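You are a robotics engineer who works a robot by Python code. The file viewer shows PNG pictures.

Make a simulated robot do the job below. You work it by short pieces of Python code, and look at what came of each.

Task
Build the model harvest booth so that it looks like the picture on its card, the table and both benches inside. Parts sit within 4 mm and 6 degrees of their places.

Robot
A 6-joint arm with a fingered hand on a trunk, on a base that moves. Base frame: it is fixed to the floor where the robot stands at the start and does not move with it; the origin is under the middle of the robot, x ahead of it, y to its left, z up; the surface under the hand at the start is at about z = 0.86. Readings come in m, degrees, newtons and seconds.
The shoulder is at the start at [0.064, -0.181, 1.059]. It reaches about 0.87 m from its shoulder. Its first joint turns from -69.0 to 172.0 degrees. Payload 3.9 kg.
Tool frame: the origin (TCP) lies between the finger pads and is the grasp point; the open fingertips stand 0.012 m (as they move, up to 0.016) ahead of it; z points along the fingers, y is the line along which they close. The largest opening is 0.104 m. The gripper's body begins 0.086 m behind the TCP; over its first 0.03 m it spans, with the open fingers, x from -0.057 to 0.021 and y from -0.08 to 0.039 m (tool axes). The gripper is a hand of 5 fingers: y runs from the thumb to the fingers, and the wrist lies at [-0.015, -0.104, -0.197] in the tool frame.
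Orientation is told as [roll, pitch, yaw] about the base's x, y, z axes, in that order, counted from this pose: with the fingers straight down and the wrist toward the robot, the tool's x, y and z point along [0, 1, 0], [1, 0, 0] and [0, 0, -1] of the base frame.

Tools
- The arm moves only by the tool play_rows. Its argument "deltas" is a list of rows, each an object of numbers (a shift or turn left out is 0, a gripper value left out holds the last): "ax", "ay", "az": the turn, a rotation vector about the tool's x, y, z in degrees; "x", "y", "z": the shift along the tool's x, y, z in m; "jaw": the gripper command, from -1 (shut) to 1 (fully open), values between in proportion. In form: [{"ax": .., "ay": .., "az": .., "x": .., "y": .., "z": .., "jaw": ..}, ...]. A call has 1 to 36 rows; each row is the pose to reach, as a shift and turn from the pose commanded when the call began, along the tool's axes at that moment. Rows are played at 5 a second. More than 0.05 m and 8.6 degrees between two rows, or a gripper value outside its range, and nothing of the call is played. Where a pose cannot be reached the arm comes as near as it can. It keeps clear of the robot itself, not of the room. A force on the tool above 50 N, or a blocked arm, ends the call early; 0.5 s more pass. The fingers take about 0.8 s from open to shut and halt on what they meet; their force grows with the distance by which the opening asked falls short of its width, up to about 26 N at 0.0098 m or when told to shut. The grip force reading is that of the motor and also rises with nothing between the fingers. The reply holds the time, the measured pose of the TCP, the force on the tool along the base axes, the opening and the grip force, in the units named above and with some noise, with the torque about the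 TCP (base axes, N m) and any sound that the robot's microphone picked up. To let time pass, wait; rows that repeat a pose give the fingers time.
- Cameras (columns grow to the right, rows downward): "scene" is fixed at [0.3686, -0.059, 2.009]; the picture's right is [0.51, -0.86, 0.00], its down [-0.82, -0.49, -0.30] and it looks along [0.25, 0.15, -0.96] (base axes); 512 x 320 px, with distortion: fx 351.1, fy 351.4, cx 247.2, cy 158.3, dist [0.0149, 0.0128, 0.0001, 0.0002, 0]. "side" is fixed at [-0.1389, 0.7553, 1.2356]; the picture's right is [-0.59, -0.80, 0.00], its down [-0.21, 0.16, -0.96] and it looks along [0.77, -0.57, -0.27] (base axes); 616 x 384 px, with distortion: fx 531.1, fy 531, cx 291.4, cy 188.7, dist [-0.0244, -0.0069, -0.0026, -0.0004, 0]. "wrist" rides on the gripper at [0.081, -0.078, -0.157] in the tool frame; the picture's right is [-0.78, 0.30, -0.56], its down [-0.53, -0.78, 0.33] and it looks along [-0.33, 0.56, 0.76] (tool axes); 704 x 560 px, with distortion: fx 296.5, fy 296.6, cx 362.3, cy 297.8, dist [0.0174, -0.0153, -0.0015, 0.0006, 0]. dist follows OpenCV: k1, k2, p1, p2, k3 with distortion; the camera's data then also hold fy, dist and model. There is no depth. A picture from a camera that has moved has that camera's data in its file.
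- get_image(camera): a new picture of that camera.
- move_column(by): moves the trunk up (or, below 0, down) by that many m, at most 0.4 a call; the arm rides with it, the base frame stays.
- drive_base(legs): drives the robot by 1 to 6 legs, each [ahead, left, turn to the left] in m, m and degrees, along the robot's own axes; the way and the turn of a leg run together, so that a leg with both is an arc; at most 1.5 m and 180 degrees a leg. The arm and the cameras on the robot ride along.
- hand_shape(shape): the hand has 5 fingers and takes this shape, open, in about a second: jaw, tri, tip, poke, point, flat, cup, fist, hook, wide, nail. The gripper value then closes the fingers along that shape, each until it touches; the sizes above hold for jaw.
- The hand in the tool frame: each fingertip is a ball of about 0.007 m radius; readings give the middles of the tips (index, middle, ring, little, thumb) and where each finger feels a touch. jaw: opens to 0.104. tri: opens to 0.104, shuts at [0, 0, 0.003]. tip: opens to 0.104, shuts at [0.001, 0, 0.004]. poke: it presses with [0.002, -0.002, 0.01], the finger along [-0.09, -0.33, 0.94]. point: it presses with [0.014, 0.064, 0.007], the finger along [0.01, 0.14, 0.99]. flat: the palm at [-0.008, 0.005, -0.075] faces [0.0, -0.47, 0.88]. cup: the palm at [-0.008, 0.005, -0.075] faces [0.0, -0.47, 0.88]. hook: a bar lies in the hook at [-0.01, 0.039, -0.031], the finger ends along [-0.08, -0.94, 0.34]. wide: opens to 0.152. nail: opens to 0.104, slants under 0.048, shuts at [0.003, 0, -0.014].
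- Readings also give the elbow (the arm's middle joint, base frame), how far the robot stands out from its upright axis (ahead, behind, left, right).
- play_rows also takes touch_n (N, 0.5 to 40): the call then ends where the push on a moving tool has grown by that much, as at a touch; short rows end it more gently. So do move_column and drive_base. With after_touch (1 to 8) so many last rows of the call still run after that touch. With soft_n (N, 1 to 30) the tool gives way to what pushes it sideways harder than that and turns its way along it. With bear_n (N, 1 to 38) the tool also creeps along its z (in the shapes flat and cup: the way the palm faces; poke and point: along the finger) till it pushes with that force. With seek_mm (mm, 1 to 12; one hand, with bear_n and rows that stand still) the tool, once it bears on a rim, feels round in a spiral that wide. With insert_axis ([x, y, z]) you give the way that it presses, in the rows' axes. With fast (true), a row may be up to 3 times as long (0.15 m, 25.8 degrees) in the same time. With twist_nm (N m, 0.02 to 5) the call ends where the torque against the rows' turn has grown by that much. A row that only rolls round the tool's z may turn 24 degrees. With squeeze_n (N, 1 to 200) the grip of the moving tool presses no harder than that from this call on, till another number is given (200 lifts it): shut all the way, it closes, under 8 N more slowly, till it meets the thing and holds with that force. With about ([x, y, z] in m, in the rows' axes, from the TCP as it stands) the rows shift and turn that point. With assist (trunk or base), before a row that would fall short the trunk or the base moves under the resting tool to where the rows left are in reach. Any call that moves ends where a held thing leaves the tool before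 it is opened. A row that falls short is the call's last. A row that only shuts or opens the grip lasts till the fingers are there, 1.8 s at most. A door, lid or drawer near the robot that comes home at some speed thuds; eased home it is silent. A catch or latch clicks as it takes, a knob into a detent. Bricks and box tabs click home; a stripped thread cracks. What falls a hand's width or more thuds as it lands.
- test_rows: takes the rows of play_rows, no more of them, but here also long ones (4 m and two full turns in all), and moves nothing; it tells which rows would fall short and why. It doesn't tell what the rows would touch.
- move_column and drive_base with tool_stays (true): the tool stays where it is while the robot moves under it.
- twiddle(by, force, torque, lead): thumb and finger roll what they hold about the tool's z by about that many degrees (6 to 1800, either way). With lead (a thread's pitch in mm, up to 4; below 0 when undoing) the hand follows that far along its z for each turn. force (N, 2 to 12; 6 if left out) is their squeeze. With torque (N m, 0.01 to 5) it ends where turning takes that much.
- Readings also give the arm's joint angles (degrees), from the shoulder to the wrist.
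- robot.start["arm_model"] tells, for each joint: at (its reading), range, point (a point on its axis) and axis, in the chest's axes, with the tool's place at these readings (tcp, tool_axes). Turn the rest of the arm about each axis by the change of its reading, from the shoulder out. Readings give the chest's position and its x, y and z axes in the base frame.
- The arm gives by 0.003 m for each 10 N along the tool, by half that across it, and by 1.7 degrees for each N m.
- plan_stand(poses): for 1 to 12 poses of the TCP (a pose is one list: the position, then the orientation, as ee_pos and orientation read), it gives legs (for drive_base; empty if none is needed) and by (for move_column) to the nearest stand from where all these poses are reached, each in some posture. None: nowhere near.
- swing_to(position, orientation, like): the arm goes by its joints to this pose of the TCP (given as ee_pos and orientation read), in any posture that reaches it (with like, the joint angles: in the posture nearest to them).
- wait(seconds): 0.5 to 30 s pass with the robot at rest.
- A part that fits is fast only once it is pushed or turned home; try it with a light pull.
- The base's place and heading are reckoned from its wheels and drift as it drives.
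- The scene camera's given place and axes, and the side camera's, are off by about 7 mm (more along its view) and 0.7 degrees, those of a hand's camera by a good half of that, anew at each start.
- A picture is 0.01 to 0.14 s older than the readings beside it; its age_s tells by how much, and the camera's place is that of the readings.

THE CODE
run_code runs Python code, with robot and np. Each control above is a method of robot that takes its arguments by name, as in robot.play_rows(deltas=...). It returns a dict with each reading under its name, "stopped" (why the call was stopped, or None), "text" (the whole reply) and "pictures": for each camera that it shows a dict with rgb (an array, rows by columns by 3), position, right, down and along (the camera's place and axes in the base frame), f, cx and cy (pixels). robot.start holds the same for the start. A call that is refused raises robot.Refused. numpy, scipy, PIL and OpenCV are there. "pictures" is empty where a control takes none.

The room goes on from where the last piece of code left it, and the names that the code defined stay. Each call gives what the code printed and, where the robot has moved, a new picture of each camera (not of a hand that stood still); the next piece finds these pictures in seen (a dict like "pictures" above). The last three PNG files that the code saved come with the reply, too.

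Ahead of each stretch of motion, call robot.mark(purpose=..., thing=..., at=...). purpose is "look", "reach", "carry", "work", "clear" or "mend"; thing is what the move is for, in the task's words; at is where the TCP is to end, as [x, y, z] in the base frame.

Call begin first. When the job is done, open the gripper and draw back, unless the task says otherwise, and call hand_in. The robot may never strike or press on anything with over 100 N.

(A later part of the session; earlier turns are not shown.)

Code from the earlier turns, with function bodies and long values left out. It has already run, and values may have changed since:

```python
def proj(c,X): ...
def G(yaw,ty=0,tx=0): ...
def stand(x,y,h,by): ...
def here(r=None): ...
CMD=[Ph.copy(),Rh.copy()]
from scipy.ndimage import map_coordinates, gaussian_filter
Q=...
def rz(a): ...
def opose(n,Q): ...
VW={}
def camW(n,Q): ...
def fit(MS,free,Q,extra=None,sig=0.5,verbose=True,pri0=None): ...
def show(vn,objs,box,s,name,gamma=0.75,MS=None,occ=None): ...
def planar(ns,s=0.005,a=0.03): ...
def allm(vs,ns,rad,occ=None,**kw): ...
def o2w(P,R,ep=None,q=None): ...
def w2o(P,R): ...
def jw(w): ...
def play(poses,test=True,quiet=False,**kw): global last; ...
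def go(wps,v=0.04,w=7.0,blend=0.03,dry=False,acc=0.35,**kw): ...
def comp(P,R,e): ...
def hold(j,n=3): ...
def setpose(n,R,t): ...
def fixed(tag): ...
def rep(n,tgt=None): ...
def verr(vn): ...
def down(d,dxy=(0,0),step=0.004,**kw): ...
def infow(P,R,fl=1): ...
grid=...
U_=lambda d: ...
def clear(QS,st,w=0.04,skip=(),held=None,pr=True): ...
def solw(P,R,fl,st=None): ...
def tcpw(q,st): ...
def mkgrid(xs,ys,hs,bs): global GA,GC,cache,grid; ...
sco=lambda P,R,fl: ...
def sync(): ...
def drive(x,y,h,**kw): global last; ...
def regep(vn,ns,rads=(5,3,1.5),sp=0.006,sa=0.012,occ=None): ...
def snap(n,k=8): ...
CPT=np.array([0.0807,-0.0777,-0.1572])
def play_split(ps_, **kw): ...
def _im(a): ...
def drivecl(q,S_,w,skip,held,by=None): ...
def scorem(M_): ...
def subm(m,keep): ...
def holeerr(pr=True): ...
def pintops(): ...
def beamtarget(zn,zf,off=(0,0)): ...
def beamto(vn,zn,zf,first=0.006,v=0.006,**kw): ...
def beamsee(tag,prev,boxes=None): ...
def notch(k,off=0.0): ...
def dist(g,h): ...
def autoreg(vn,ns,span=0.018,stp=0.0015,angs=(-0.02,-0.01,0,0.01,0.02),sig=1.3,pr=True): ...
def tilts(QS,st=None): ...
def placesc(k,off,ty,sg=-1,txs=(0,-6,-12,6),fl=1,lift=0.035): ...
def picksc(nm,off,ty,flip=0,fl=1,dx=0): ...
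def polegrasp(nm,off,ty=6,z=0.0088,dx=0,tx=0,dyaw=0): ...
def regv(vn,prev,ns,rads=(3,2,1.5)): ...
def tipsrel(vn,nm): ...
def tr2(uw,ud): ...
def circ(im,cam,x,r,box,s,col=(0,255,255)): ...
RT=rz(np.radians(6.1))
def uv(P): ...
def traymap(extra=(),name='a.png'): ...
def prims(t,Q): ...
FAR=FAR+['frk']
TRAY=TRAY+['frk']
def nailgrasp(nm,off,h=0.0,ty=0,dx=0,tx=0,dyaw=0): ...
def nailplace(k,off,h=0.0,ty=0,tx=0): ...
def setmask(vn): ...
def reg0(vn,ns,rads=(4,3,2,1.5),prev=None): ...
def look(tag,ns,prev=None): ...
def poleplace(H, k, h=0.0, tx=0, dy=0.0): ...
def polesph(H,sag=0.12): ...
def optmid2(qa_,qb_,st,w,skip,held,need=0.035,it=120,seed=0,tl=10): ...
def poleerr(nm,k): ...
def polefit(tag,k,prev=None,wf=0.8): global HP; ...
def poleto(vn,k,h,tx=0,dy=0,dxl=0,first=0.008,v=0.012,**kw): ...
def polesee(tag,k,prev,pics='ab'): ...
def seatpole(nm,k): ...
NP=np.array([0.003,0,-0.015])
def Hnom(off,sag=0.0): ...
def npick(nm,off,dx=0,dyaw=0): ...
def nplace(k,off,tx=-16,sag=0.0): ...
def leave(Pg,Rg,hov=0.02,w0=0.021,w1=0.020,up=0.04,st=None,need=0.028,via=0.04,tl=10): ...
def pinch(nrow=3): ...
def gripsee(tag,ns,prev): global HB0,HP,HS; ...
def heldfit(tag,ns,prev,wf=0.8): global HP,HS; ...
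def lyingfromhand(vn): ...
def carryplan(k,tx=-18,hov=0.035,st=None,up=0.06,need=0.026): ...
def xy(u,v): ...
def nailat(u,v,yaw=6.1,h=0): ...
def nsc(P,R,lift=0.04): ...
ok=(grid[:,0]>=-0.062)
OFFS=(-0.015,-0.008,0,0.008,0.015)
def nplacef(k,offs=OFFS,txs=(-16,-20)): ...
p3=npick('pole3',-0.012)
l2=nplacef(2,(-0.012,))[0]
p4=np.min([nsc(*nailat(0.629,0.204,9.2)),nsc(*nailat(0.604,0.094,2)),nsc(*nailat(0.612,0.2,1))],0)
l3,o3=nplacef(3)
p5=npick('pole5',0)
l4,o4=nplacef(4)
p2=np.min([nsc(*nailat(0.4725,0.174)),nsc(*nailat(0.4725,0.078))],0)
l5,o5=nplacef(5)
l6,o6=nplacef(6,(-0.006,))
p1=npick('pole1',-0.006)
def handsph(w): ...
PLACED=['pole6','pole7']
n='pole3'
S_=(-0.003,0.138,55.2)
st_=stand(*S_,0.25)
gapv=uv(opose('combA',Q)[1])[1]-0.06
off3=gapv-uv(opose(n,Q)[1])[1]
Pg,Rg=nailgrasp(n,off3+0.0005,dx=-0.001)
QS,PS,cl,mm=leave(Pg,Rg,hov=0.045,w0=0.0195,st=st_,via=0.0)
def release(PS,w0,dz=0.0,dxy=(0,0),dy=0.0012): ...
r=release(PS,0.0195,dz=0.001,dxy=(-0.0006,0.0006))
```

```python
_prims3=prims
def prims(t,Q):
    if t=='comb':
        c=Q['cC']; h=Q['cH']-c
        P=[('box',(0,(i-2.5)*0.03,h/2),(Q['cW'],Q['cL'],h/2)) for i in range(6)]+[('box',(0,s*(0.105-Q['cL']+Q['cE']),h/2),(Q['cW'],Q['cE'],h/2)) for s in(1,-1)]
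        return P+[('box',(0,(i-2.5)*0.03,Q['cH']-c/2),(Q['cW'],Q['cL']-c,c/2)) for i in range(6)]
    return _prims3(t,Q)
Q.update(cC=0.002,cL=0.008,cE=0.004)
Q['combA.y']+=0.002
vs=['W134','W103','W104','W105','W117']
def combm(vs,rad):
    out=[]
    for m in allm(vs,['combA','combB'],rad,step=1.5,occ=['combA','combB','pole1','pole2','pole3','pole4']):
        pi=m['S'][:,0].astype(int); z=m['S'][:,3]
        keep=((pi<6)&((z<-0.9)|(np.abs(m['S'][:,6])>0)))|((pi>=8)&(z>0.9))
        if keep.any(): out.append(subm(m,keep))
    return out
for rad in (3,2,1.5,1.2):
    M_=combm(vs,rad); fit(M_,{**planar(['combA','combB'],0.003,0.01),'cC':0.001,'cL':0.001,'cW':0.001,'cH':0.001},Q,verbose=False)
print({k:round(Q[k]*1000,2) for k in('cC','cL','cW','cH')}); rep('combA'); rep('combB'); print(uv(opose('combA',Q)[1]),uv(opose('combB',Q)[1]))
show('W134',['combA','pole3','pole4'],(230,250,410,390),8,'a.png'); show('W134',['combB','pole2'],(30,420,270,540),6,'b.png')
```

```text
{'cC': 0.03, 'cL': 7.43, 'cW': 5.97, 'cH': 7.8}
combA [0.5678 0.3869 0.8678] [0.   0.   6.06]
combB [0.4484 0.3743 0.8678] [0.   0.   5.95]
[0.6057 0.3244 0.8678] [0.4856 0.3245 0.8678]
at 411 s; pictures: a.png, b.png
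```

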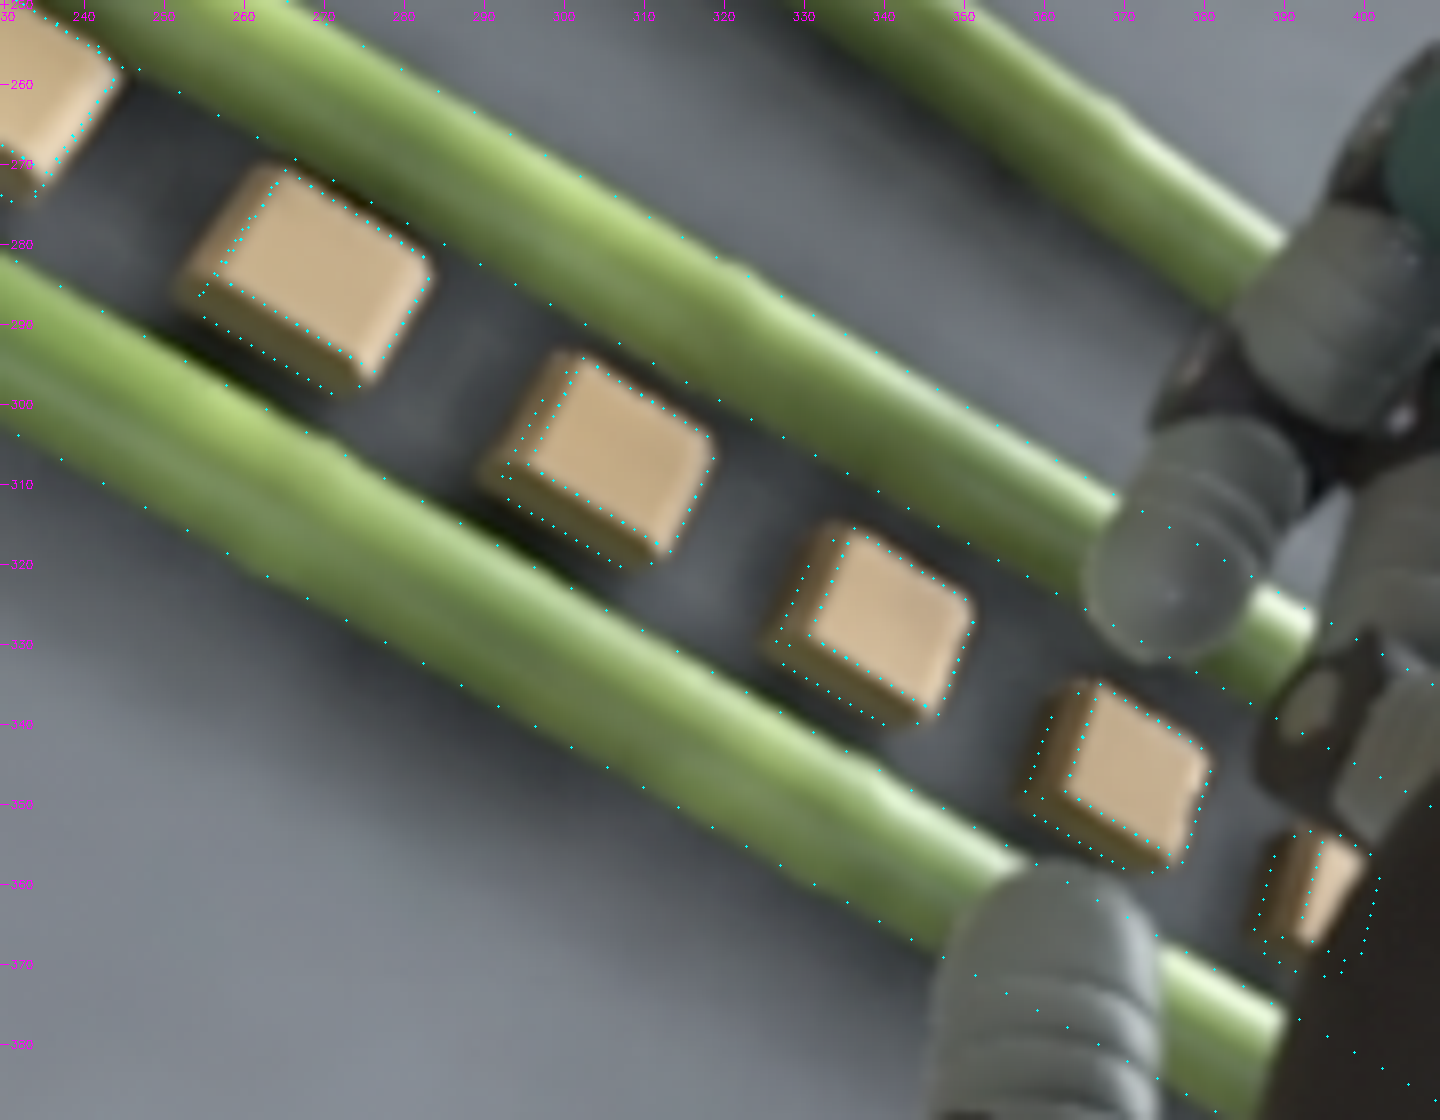

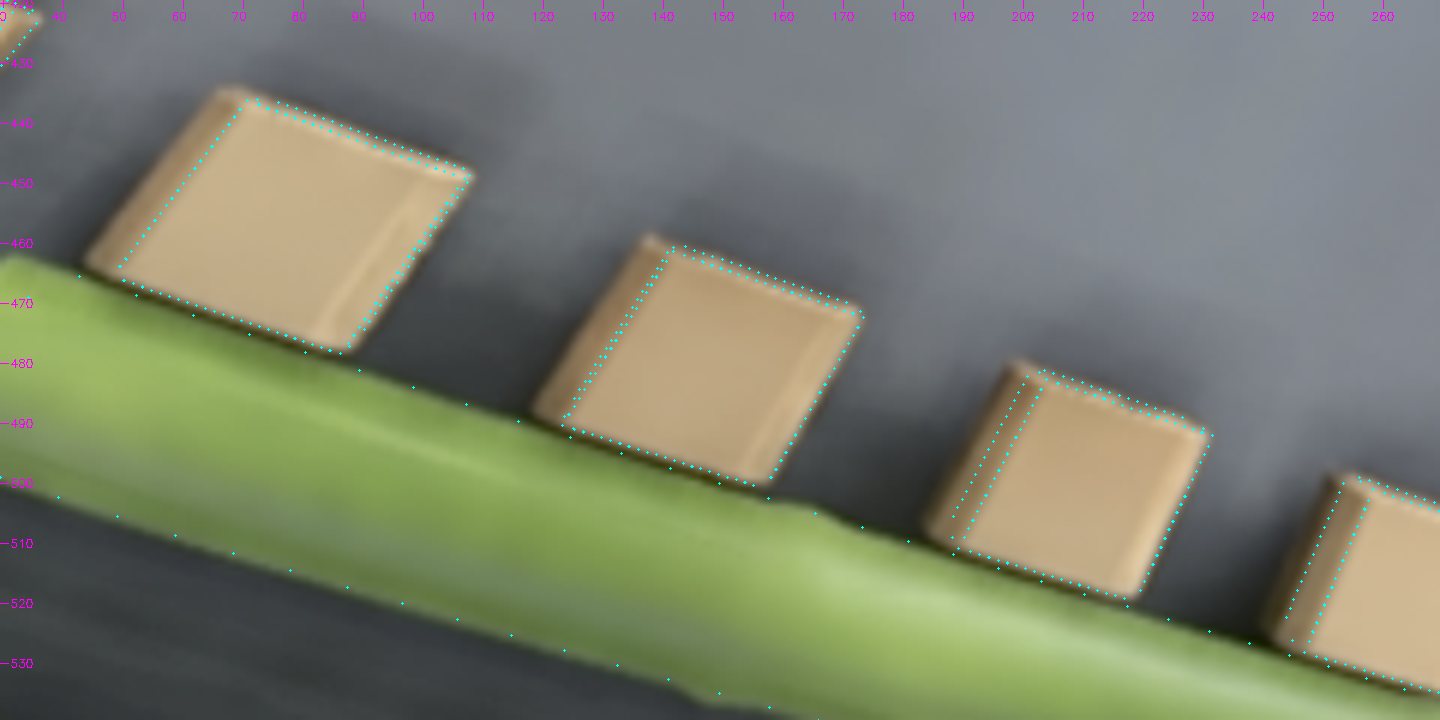

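```python
Q.update(cC=0.002,cL=0.0085,cH=0.008,cE=0.0035)
for nm in ('combA','combB'): Q[nm+'.y']+=0.001; Q[nm+'.x']-=0.0001
for rad in (1.2,1.0):
    M_=combm(vs,rad); fit(M_,planar(['combA','combB'],0.001,0.003),Q,verbose=False)
print(uv(opose('combA',Q)[1]),uv(opose('combB',Q)[1]))
for rad in (1.5,1.2): fit(allm(['W134'],['pole3','pole4','pole5'],rad,step=1.5),planar(['pole3','pole4','pole5'],0.001,0.01),Q,verbose=False)
for nm in ('pole3','pole4','pole5'): rep(nm); print(uv(opose(nm,Q)[1]))
show('W134',['combA','pole3','pole4'],(230,250,410,390),6,'b.png')
off=0.210-uv(opose(n,Q)[1])[1]; Pg,Rg=nailgrasp(n,off,dx=0.0); print(off,{k:v[:2] for k,v in clear([solw(Pg,Rg,1)],here(),0.02,skip=('tray','tabletop',n),pr=False).items() if v[0]<0.03})
Pc,Rc=comp(Pg,Rg,verr('W134'))
robot.mark(purpose="reach",thing="third roof pole",at=[float(x) for x in w2o(Pc,Rc)[0]])
r=go([(Pc+U_(0.032),Rc),(Pc+U_(0.015),Rc)],v=0.02,blend=0.015)
look('135',TRAY,'W134'); tipsrel('W135',n)
show('W135',TRAY,(190,220,520,500),4,'a.png')
```

```text
[0.6057 0.3254 0.8678] [0.4856 0.3255 0.8678]
pole3 [0.5538 0.3346 0.8736] [0.   0.   5.91]
[0.5862 0.2739 0.8736]
pole4 [0.5876 0.3691 0.8736] [0.  0.  9.2]
[0.6235 0.3046 0.8736]
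pole5 [0.6292 0.4014 0.8736] [0.   0.   6.11]
[0.6683 0.3323 0.8736]
-0.0638635618704749 {'thumb': (0.027, 'combA'), 'fing': (0.001, 'pole4'), 'mid': (0.007, 'pole4'), 'ring': (0.018, 'pole4')}
rows 7 margin 15 slack 0.175 elbow z 1.007 max dq 3 err 0.0000 end q [ -0.  20.   0. 102. -10. -79.  55.]
{'stopped': None, 'clock': 413.7, 'ee_pos': [0.5654, 0.2509, 0.8737], 'orientation': [-0.3, 0.1, 5.0], 'ft_force': [0.1, 0.1, -0.3], 'torque': [0.01, -0.03, 0.0], 'gripper_width': 0.0199, 'grasp_force': 0.0}
fingertips: [[0.0018, 0.0175, -0.013], [-0.0088, -0.0043, -0.0479], [-0.0248, -0.0072, -0.0563], [-0.0359, -0.008, -0.0619], [0.0024, -0.0181, -0.0153]]
joints allow a turn about the tool's z of: [70.0, -160.0]
W135 reg [-0.0007 -0.0011 -0.0004 -0.0011 -0.0019  0.0006] 1942 0.25
[[18.4, -64.9, 19.3], [-3.4, -75.5, 54.2], [-17.3, -64.4, 21.6]]
at 414 s; pictures: scene, wrist, side, b.png, a.png
```

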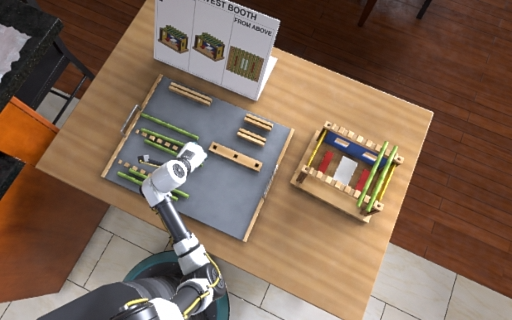

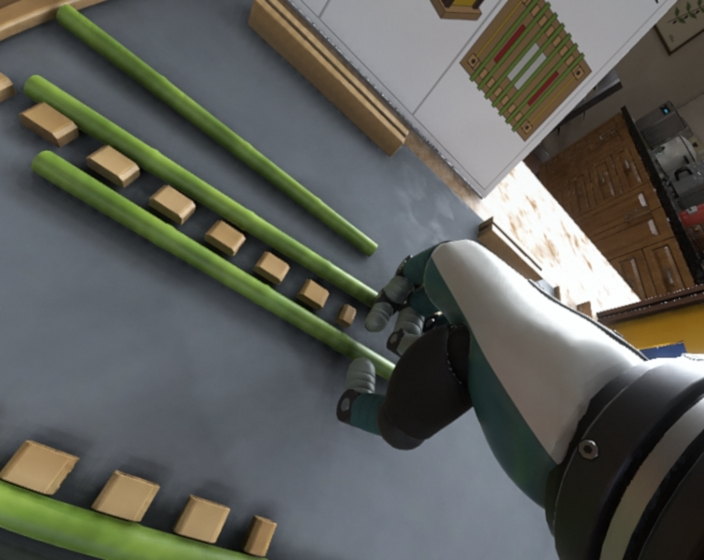

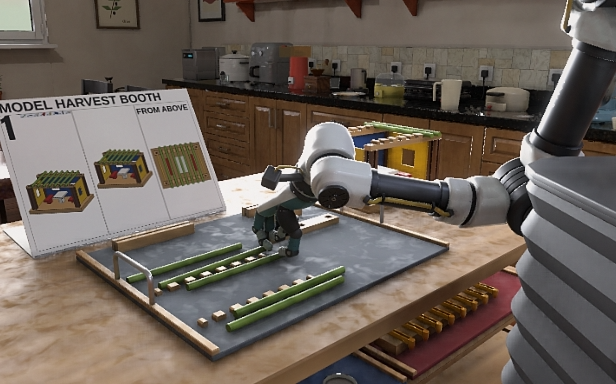

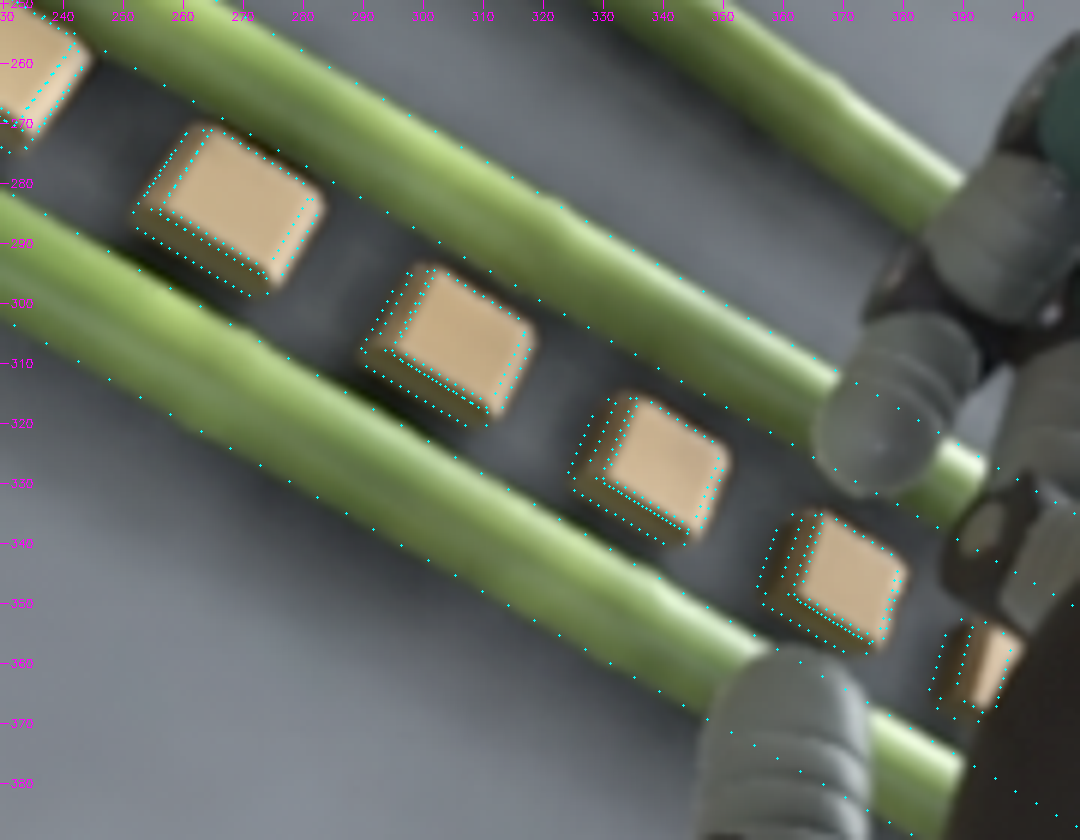

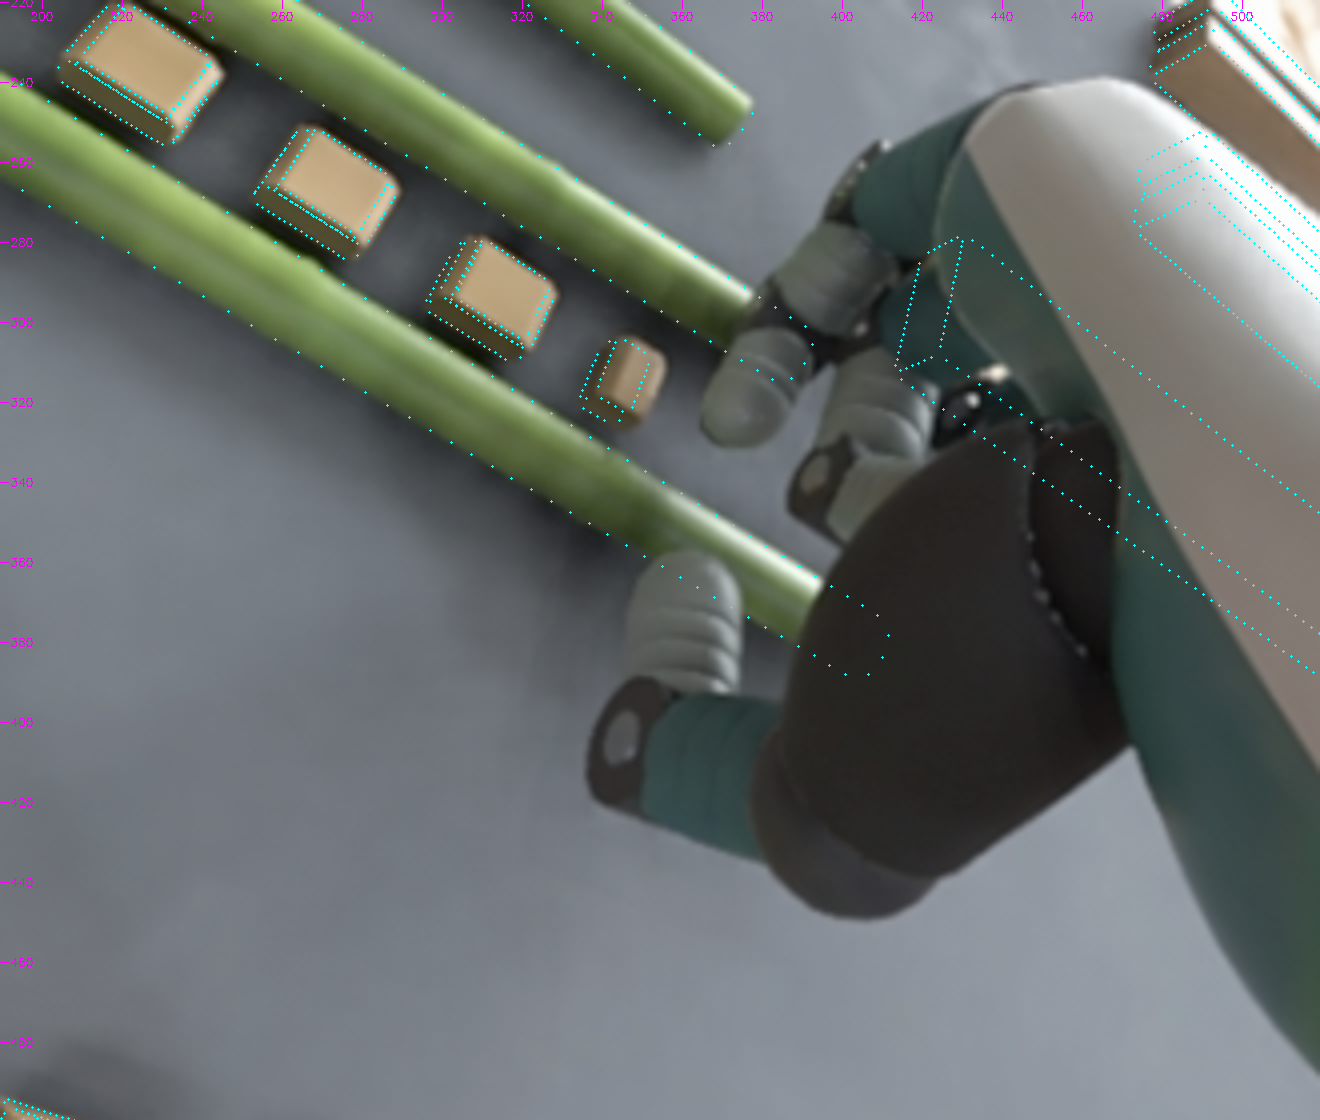

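```python
p0,R_=o2w(*CMD); d_=-R_[:,0]*0.0008-R_[:,1]*0.0015
r=down(0.0125,dxy=d_[:2],step=0.0032,touch_n=2.5); print(r.get('touch'))
if not r['stopped'] or all(t is None or t[2]>-0.0095 for t in (r.get('touch') or [])):
    r=pinch()
if 0.005<r['gripper_width']<0.013:
    gripsee('136',TRAY,'W135')
    p0,R_=o2w(*CMD); ax=opose(n,Q)[0][:,1]; sh=-0.054
    robot.mark(purpose="work",thing="third roof pole",at=[float(x) for x in w2o(p0+ax*sh,R_)[0]])
    r=go([(p0+ax*sh*0.08+U_(0.0045),R_),(p0+ax*sh*0.92+U_(0.0045),R_),(p0+ax*sh+U_(0.002),R_)],v=0.013,blend=0.003)
    look('137',[x for x in TRAY if x!=n],'W136'); lyingfromhand('W137')
    for rad in (4,3,1.5): fit(allm(['W137'],[n],rad,step=1.5),planar([n],0.003,0.03),Q,verbose=False)
    rep(n); X=tipsrel('W137',n); print(uv(opose(n,Q)[1]))
    show('W137',TRAY,(20,120,520,500),3,'a.png')
```

```text
{'stopped': None, 'clock': 415.1, 'ee_pos': [0.5647, 0.2503, 0.8628], 'orientation': [-0.3, 0.1, 5.0], 'ft_force': [0.2, -0.8, -0.5], 'torque': [-0.01, 0.01, 0.06], 'gripper_width': 0.0199, 'grasp_force': 0.1}
fingertips: [[0.0018, 0.0175, -0.013], [-0.0088, -0.0043, -0.0479], [-0.0248, -0.0072, -0.0563], [-0.0359, -0.008, -0.0619], [0.0024, -0.0181, -0.0153]]
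joints allow a turn about the tool's z of: [80.0, -160.0]
None
[0.5645, 0.2494, 0.8617] [0.28, 0.03, 1.65] [[0.0062, 0.0127, -0.0068], None, None, None, None]
{'stopped': None, 'clock': 417.0, 'ee_pos': [0.5644, 0.2496, 0.8616], 'orientation': [-0.1, -0.1, 4.9], 'ft_force': [1.3, 0.4, 2.4], 'torque': [0.01, -0.01, -0.02], 'gripper_width': 0.0099, 'grasp_force': 5.2}
mean force: [1.1, 0.17, 2.92]
fingertips: [[0.003, 0.0117, -0.0136], [-0.0087, -0.0039, -0.0478], [-0.0248, -0.0072, -0.0563], [-0.0359, -0.008, -0.0619], [0.0032, -0.0129, -0.0157]]
touch: [[0.0046, 0.0107, -0.0104], -, -, -, [0.0033, -0.0059, -0.0134]]
joints allow a turn about the tool's z of: [80.0, -160.0]
W136 reg [ 0.     -0.0016  0.0007 -0.0007 -0.0023  0.0006] 1760 0.28
pole3 [0.5529 0.3353 0.8736] [0.   0.   6.02]
[[12.1, -65.0, 7.1], [-3.7, -76.6, 41.2], [-12.5, -64.8, 9.1]]
[ 1.     0.002 -0.001] [ 68.   -0.3 -12.4]
rows 7 margin 19 slack 0.185 elbow z 1.011 max dq 2 err 0.0000 end q [-10.  29.   0. 106.  -4. -74.  61.]
{'stopped': None, 'clock': 418.8, 'ee_pos': [0.5694, 0.1962, 0.8623], 'orientation': [-0.2, 0.0, 4.9], 'ft_force': [-0.1, 0.3, 0.3], 'torque': [-0.01, -0.02, -0.01], 'gripper_width': 0.0081, 'grasp_force': 4.9}
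fingertips: [[0.0039, 0.0094, -0.0139], [-0.0093, -0.0033, -0.0572], [-0.0253, -0.006, -0.063], [-0.0354, -0.007, -0.069], [0.0015, -0.012, -0.016]]
touch: [[0.0038, 0.0046, -0.0134], -, -, -, [0.0031, -0.0073, -0.0143]]
joints allow a turn about the tool's z of: [70.0, -160.0]
W137 reg [-0.0002 -0.0002 -0.0006 -0.0018 -0.0033  0.0012] 1339 0.27
pole3 [0.5584 0.2808 0.8736] [0.   0.   5.24]
[[10.6, -63.8, 8.8], [-2.0, -77.1, 52.1], [-10.8, -66.5, 10.8]]
[0.5851 0.2199 0.8736]
at 419 s; pictures: scene, wrist, side, a.png
```

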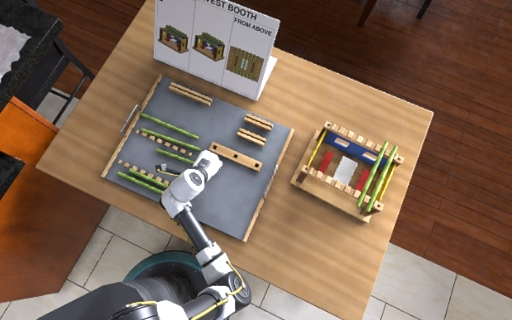

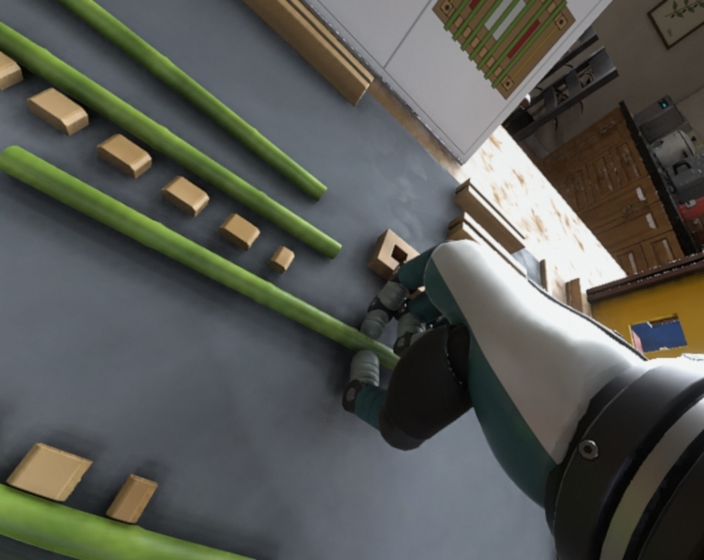

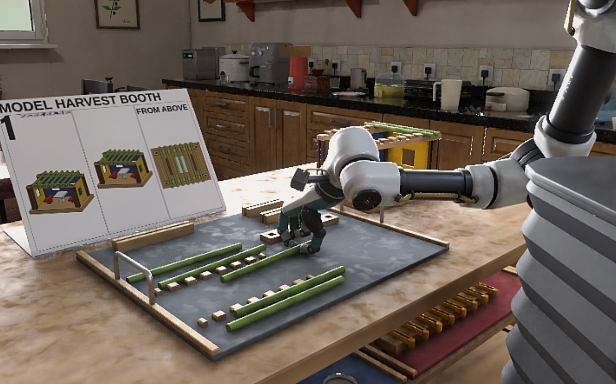

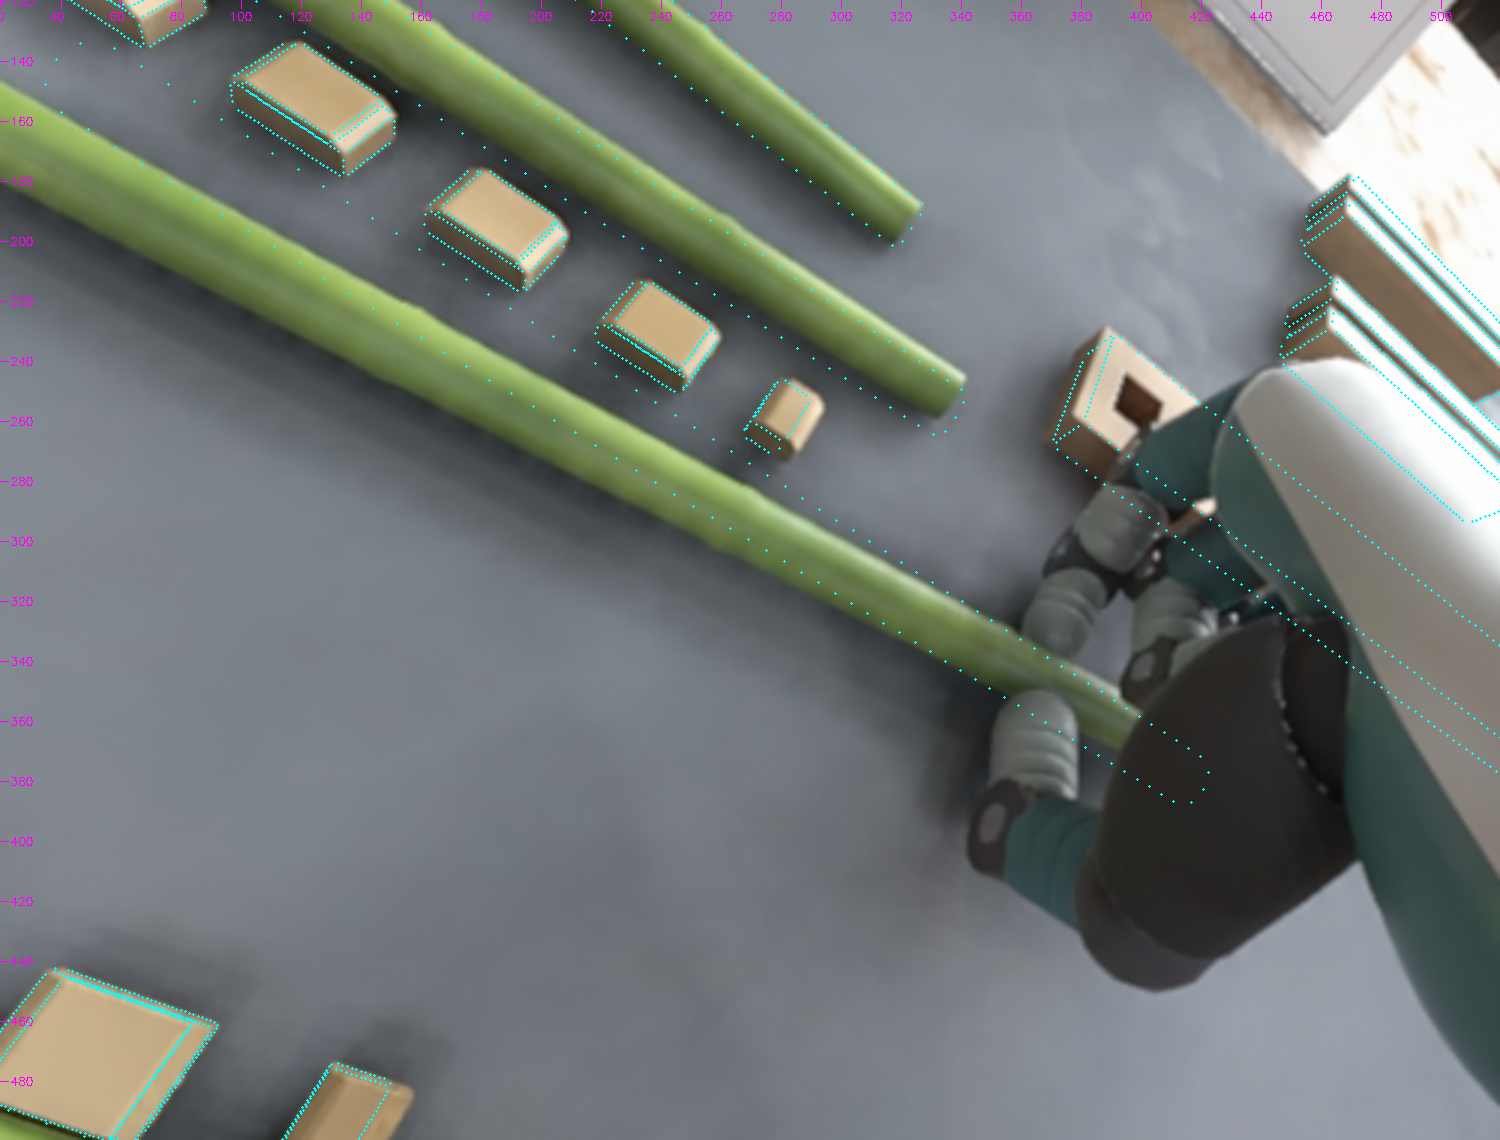

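```python
def greenimg(vn):
    im=VW[vn]['c']['rgb'].astype(float); return gaussian_filter(np.clip((im[...,1]-np.maximum(im[...,2],im[...,0]*1.0))/(im[...,1]+10),0,0.15)/0.15,0.6)
def refitpole(tag,nm,dl=0.008,da=8,ds=0.0,cams='WDS'):
    # coarse: green on the axis and not beside it; fine: edges
    R_,t_=opose(nm,Q); a0=np.arctan2(-R_[0,1],R_[1,1]); G_={c:greenimg(c+tag) for c in cams}; C_={c:camW(c+tag,Q) for c in cams}; ys=np.linspace(-0.105,0.105,43); out=[]
    for l in np.arange(-dl,dl+1e-9,0.001):
        for a in a0+np.radians(np.arange(-da,da+0.1,0.5)):
            Z=rz(a); c=t_+rz(a0)[:,0]*l; c[2]=Q['zt']+0.00578; s=0
            for cn in cams:
                for o,w_ in ((0,1),(0.003,1),(-0.003,1)):
                    U=proj(C_[cn],c+ys[:,None]*Z[:,1]+o*Z[:,0]); s+=w_*map_coordinates(G_[cn],[U[:,1],U[:,0]],order=1,cval=0).mean()*(2 if cn=='W' else 1)
            out.append((s,l,a))
    s,l,a=max(out); c=t_+rz(a0)[:,0]*l; c[2]=Q['zt']+0.00578; res_=[]
    for sh_ in (np.arange(-ds,ds+1e-9,0.002) if ds else [0]):
        setpose(nm,rz(a),c+rz(a)[:,1]*sh_)
        for rad in (3,2,1.5,1.2):
            M_=allm(['W'+tag],[nm],rad,step=1.5); F_=allm([c_+tag for c_ in cams if c_!='W'],[nm],1.2,step=1.5)
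            for m in F_: m['w']=m['w']*0.3
            fit(M_+F_,planar([nm],0.003,0.03),Q,verbose=False)
        res_.append((scorem(M_+F_),opose(nm,Q)))
    setpose(nm,*max(res_,key=lambda x:x[0])[1]); rep(nm); print('   uv',uv(opose(nm,Q)[1])[:2].round(4))
refitpole('137','pole3',ds=0.002); refitpole('137','pole4',dl=0.004,da=2)
X=tipsrel('W137',n)
show('W137',TRAY,(0,120,520,500),3,'a.png'); show('D137',['pole3','pole4'],(150,215,340,300),7,'b.png')
```

```text
pole3 [0.5542 0.2806 0.8736] [ 0.    0.   10.18]
   uv [0.5809 0.2202]
pole4 [0.5889 0.368  0.8736] [0.   0.   9.21]
   uv [0.6247 0.3033]
[[9.2, -65.1, 8.8], [-4.5, -77.2, 52.1], [-12.3, -65.9, 10.8]]
at 419 s; pictures: a.png, b.png
```

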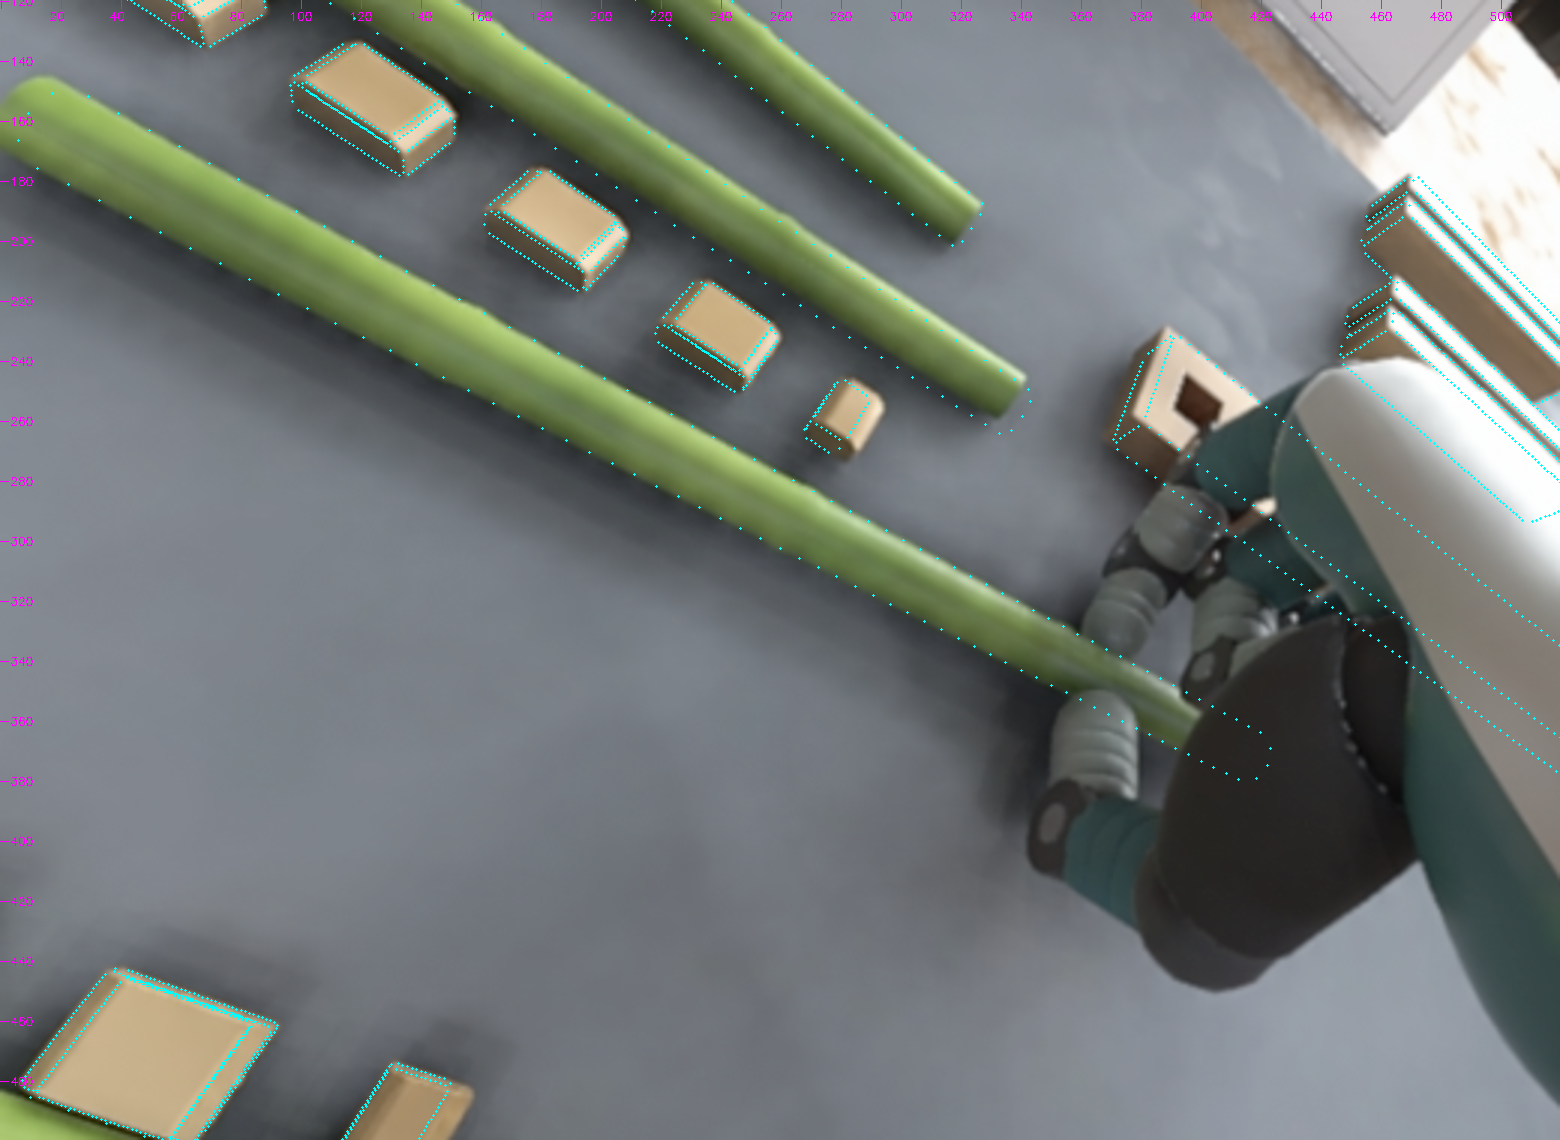

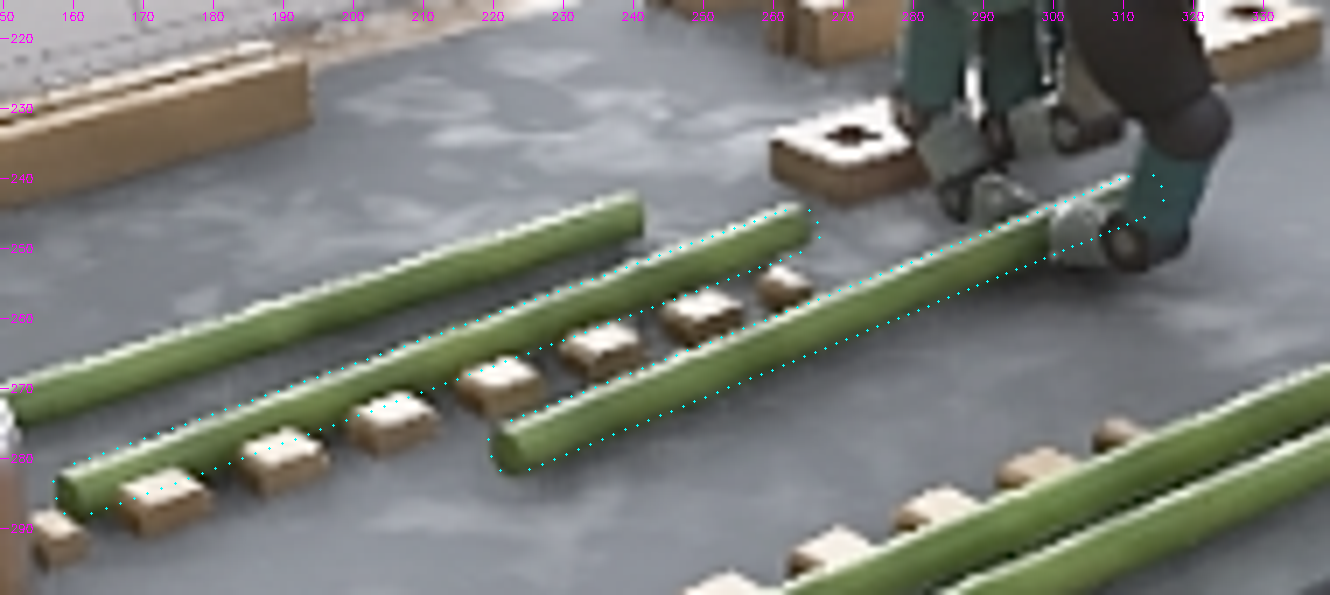

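```python
def slideto(vn,off,w=0.021,h=0.001,dx=0.0):
    Pg,Rg=nailgrasp(n,off,h=h,dx=dx); print({k:v[:2] for k,v in clear([solw(*nailgrasp(n,off,dx=dx),1)],here(),w,skip=('tray','tabletop',n),pr=False).items() if v[0]<0.03},infow(Pg,Rg))
    Pc,Rc=comp(Pg,Rg,verr(vn)); p0,R_=o2w(*CMD); d_=(Pc-p0)*[1,1,0]; print(p0,Pc)
    r=play(hold(jw(w),1),quiet=True)
    return go([(Pc-d_*0.92+U_(0.003),R_),(Pc-d_*0.08+U_(0.003),Rc),(Pc,Rc)],v=0.016,blend=0.004)
robot.mark(purpose="reach",thing="third roof pole",at=[float(x) for x in w2o(*nailgrasp(n,-0.013))[0]])
r=slideto('W137',-0.013)
look('138',[x for x in TRAY if x not in(n,'pole4')],'W137'); refitpole('138',n,dl=0.003,da=2,ds=0.002); refitpole('138','pole4',dl=0.003,da=2,ds=0.004); tipsrel('W138',n)
show('W138',TRAY,(0,50,520,500),3,'a.png')
```

```text
{'fing': (0.005, 'pole4'), 'mid': (0.01, 'pole4'), 'ring': (0.019, 'pole4')} q [ -2.  20.   0. 102.  -8. -75.  52.] m 19 slack 0.189 elbow [ 0.25 -0.01  1.01]
[0.5648 0.2133 0.8613] [0.556  0.2649 0.8599]
rows 6 margin 19 slack 0.189 elbow z 1.012 max dq 3 err 0.0000 end q [ -2.  20.   0. 102.  -8. -75.  52.]
{'stopped': None, 'clock': 421.9, 'ee_pos': [0.561, 0.2468, 0.8615], 'orientation': [-0.1, 0.2, 8.9], 'ft_force': [0.4, -0.2, 1.7], 'torque': [0.0, -0.02, -0.04], 'gripper_width': 0.0225, 'grasp_force': 0.1}
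fingertips: [[0.0025, 0.0182, -0.0138], [-0.0091, -0.0042, -0.0479], [-0.0252, -0.007, -0.0549], [-0.036, -0.0074, -0.0619], [0.0021, -0.0192, -0.0151]]
touch: [[0.006, 0.0145, -0.0075], -, -, -, -]
joints allow a turn about the tool's z of: [80.0, -160.0]
W138 reg [-0.0005 -0.0005 -0.0012 -0.0023 -0.005  -0.0029] 1625 0.39
pole3 [0.5554 0.2842 0.8736] [0.  0.  9.7]
   uv [0.5825 0.2236]
pole4 [0.5889 0.3717 0.8736] [ 0.    0.   10.16]
   uv [0.6251 0.307 ]
[[16.4, -16.2, 6.7], [-6.0, -27.7, 40.8], [-21.0, -16.7, 7.9]]
at 422 s; pictures: scene, wrist, side, a.png
```

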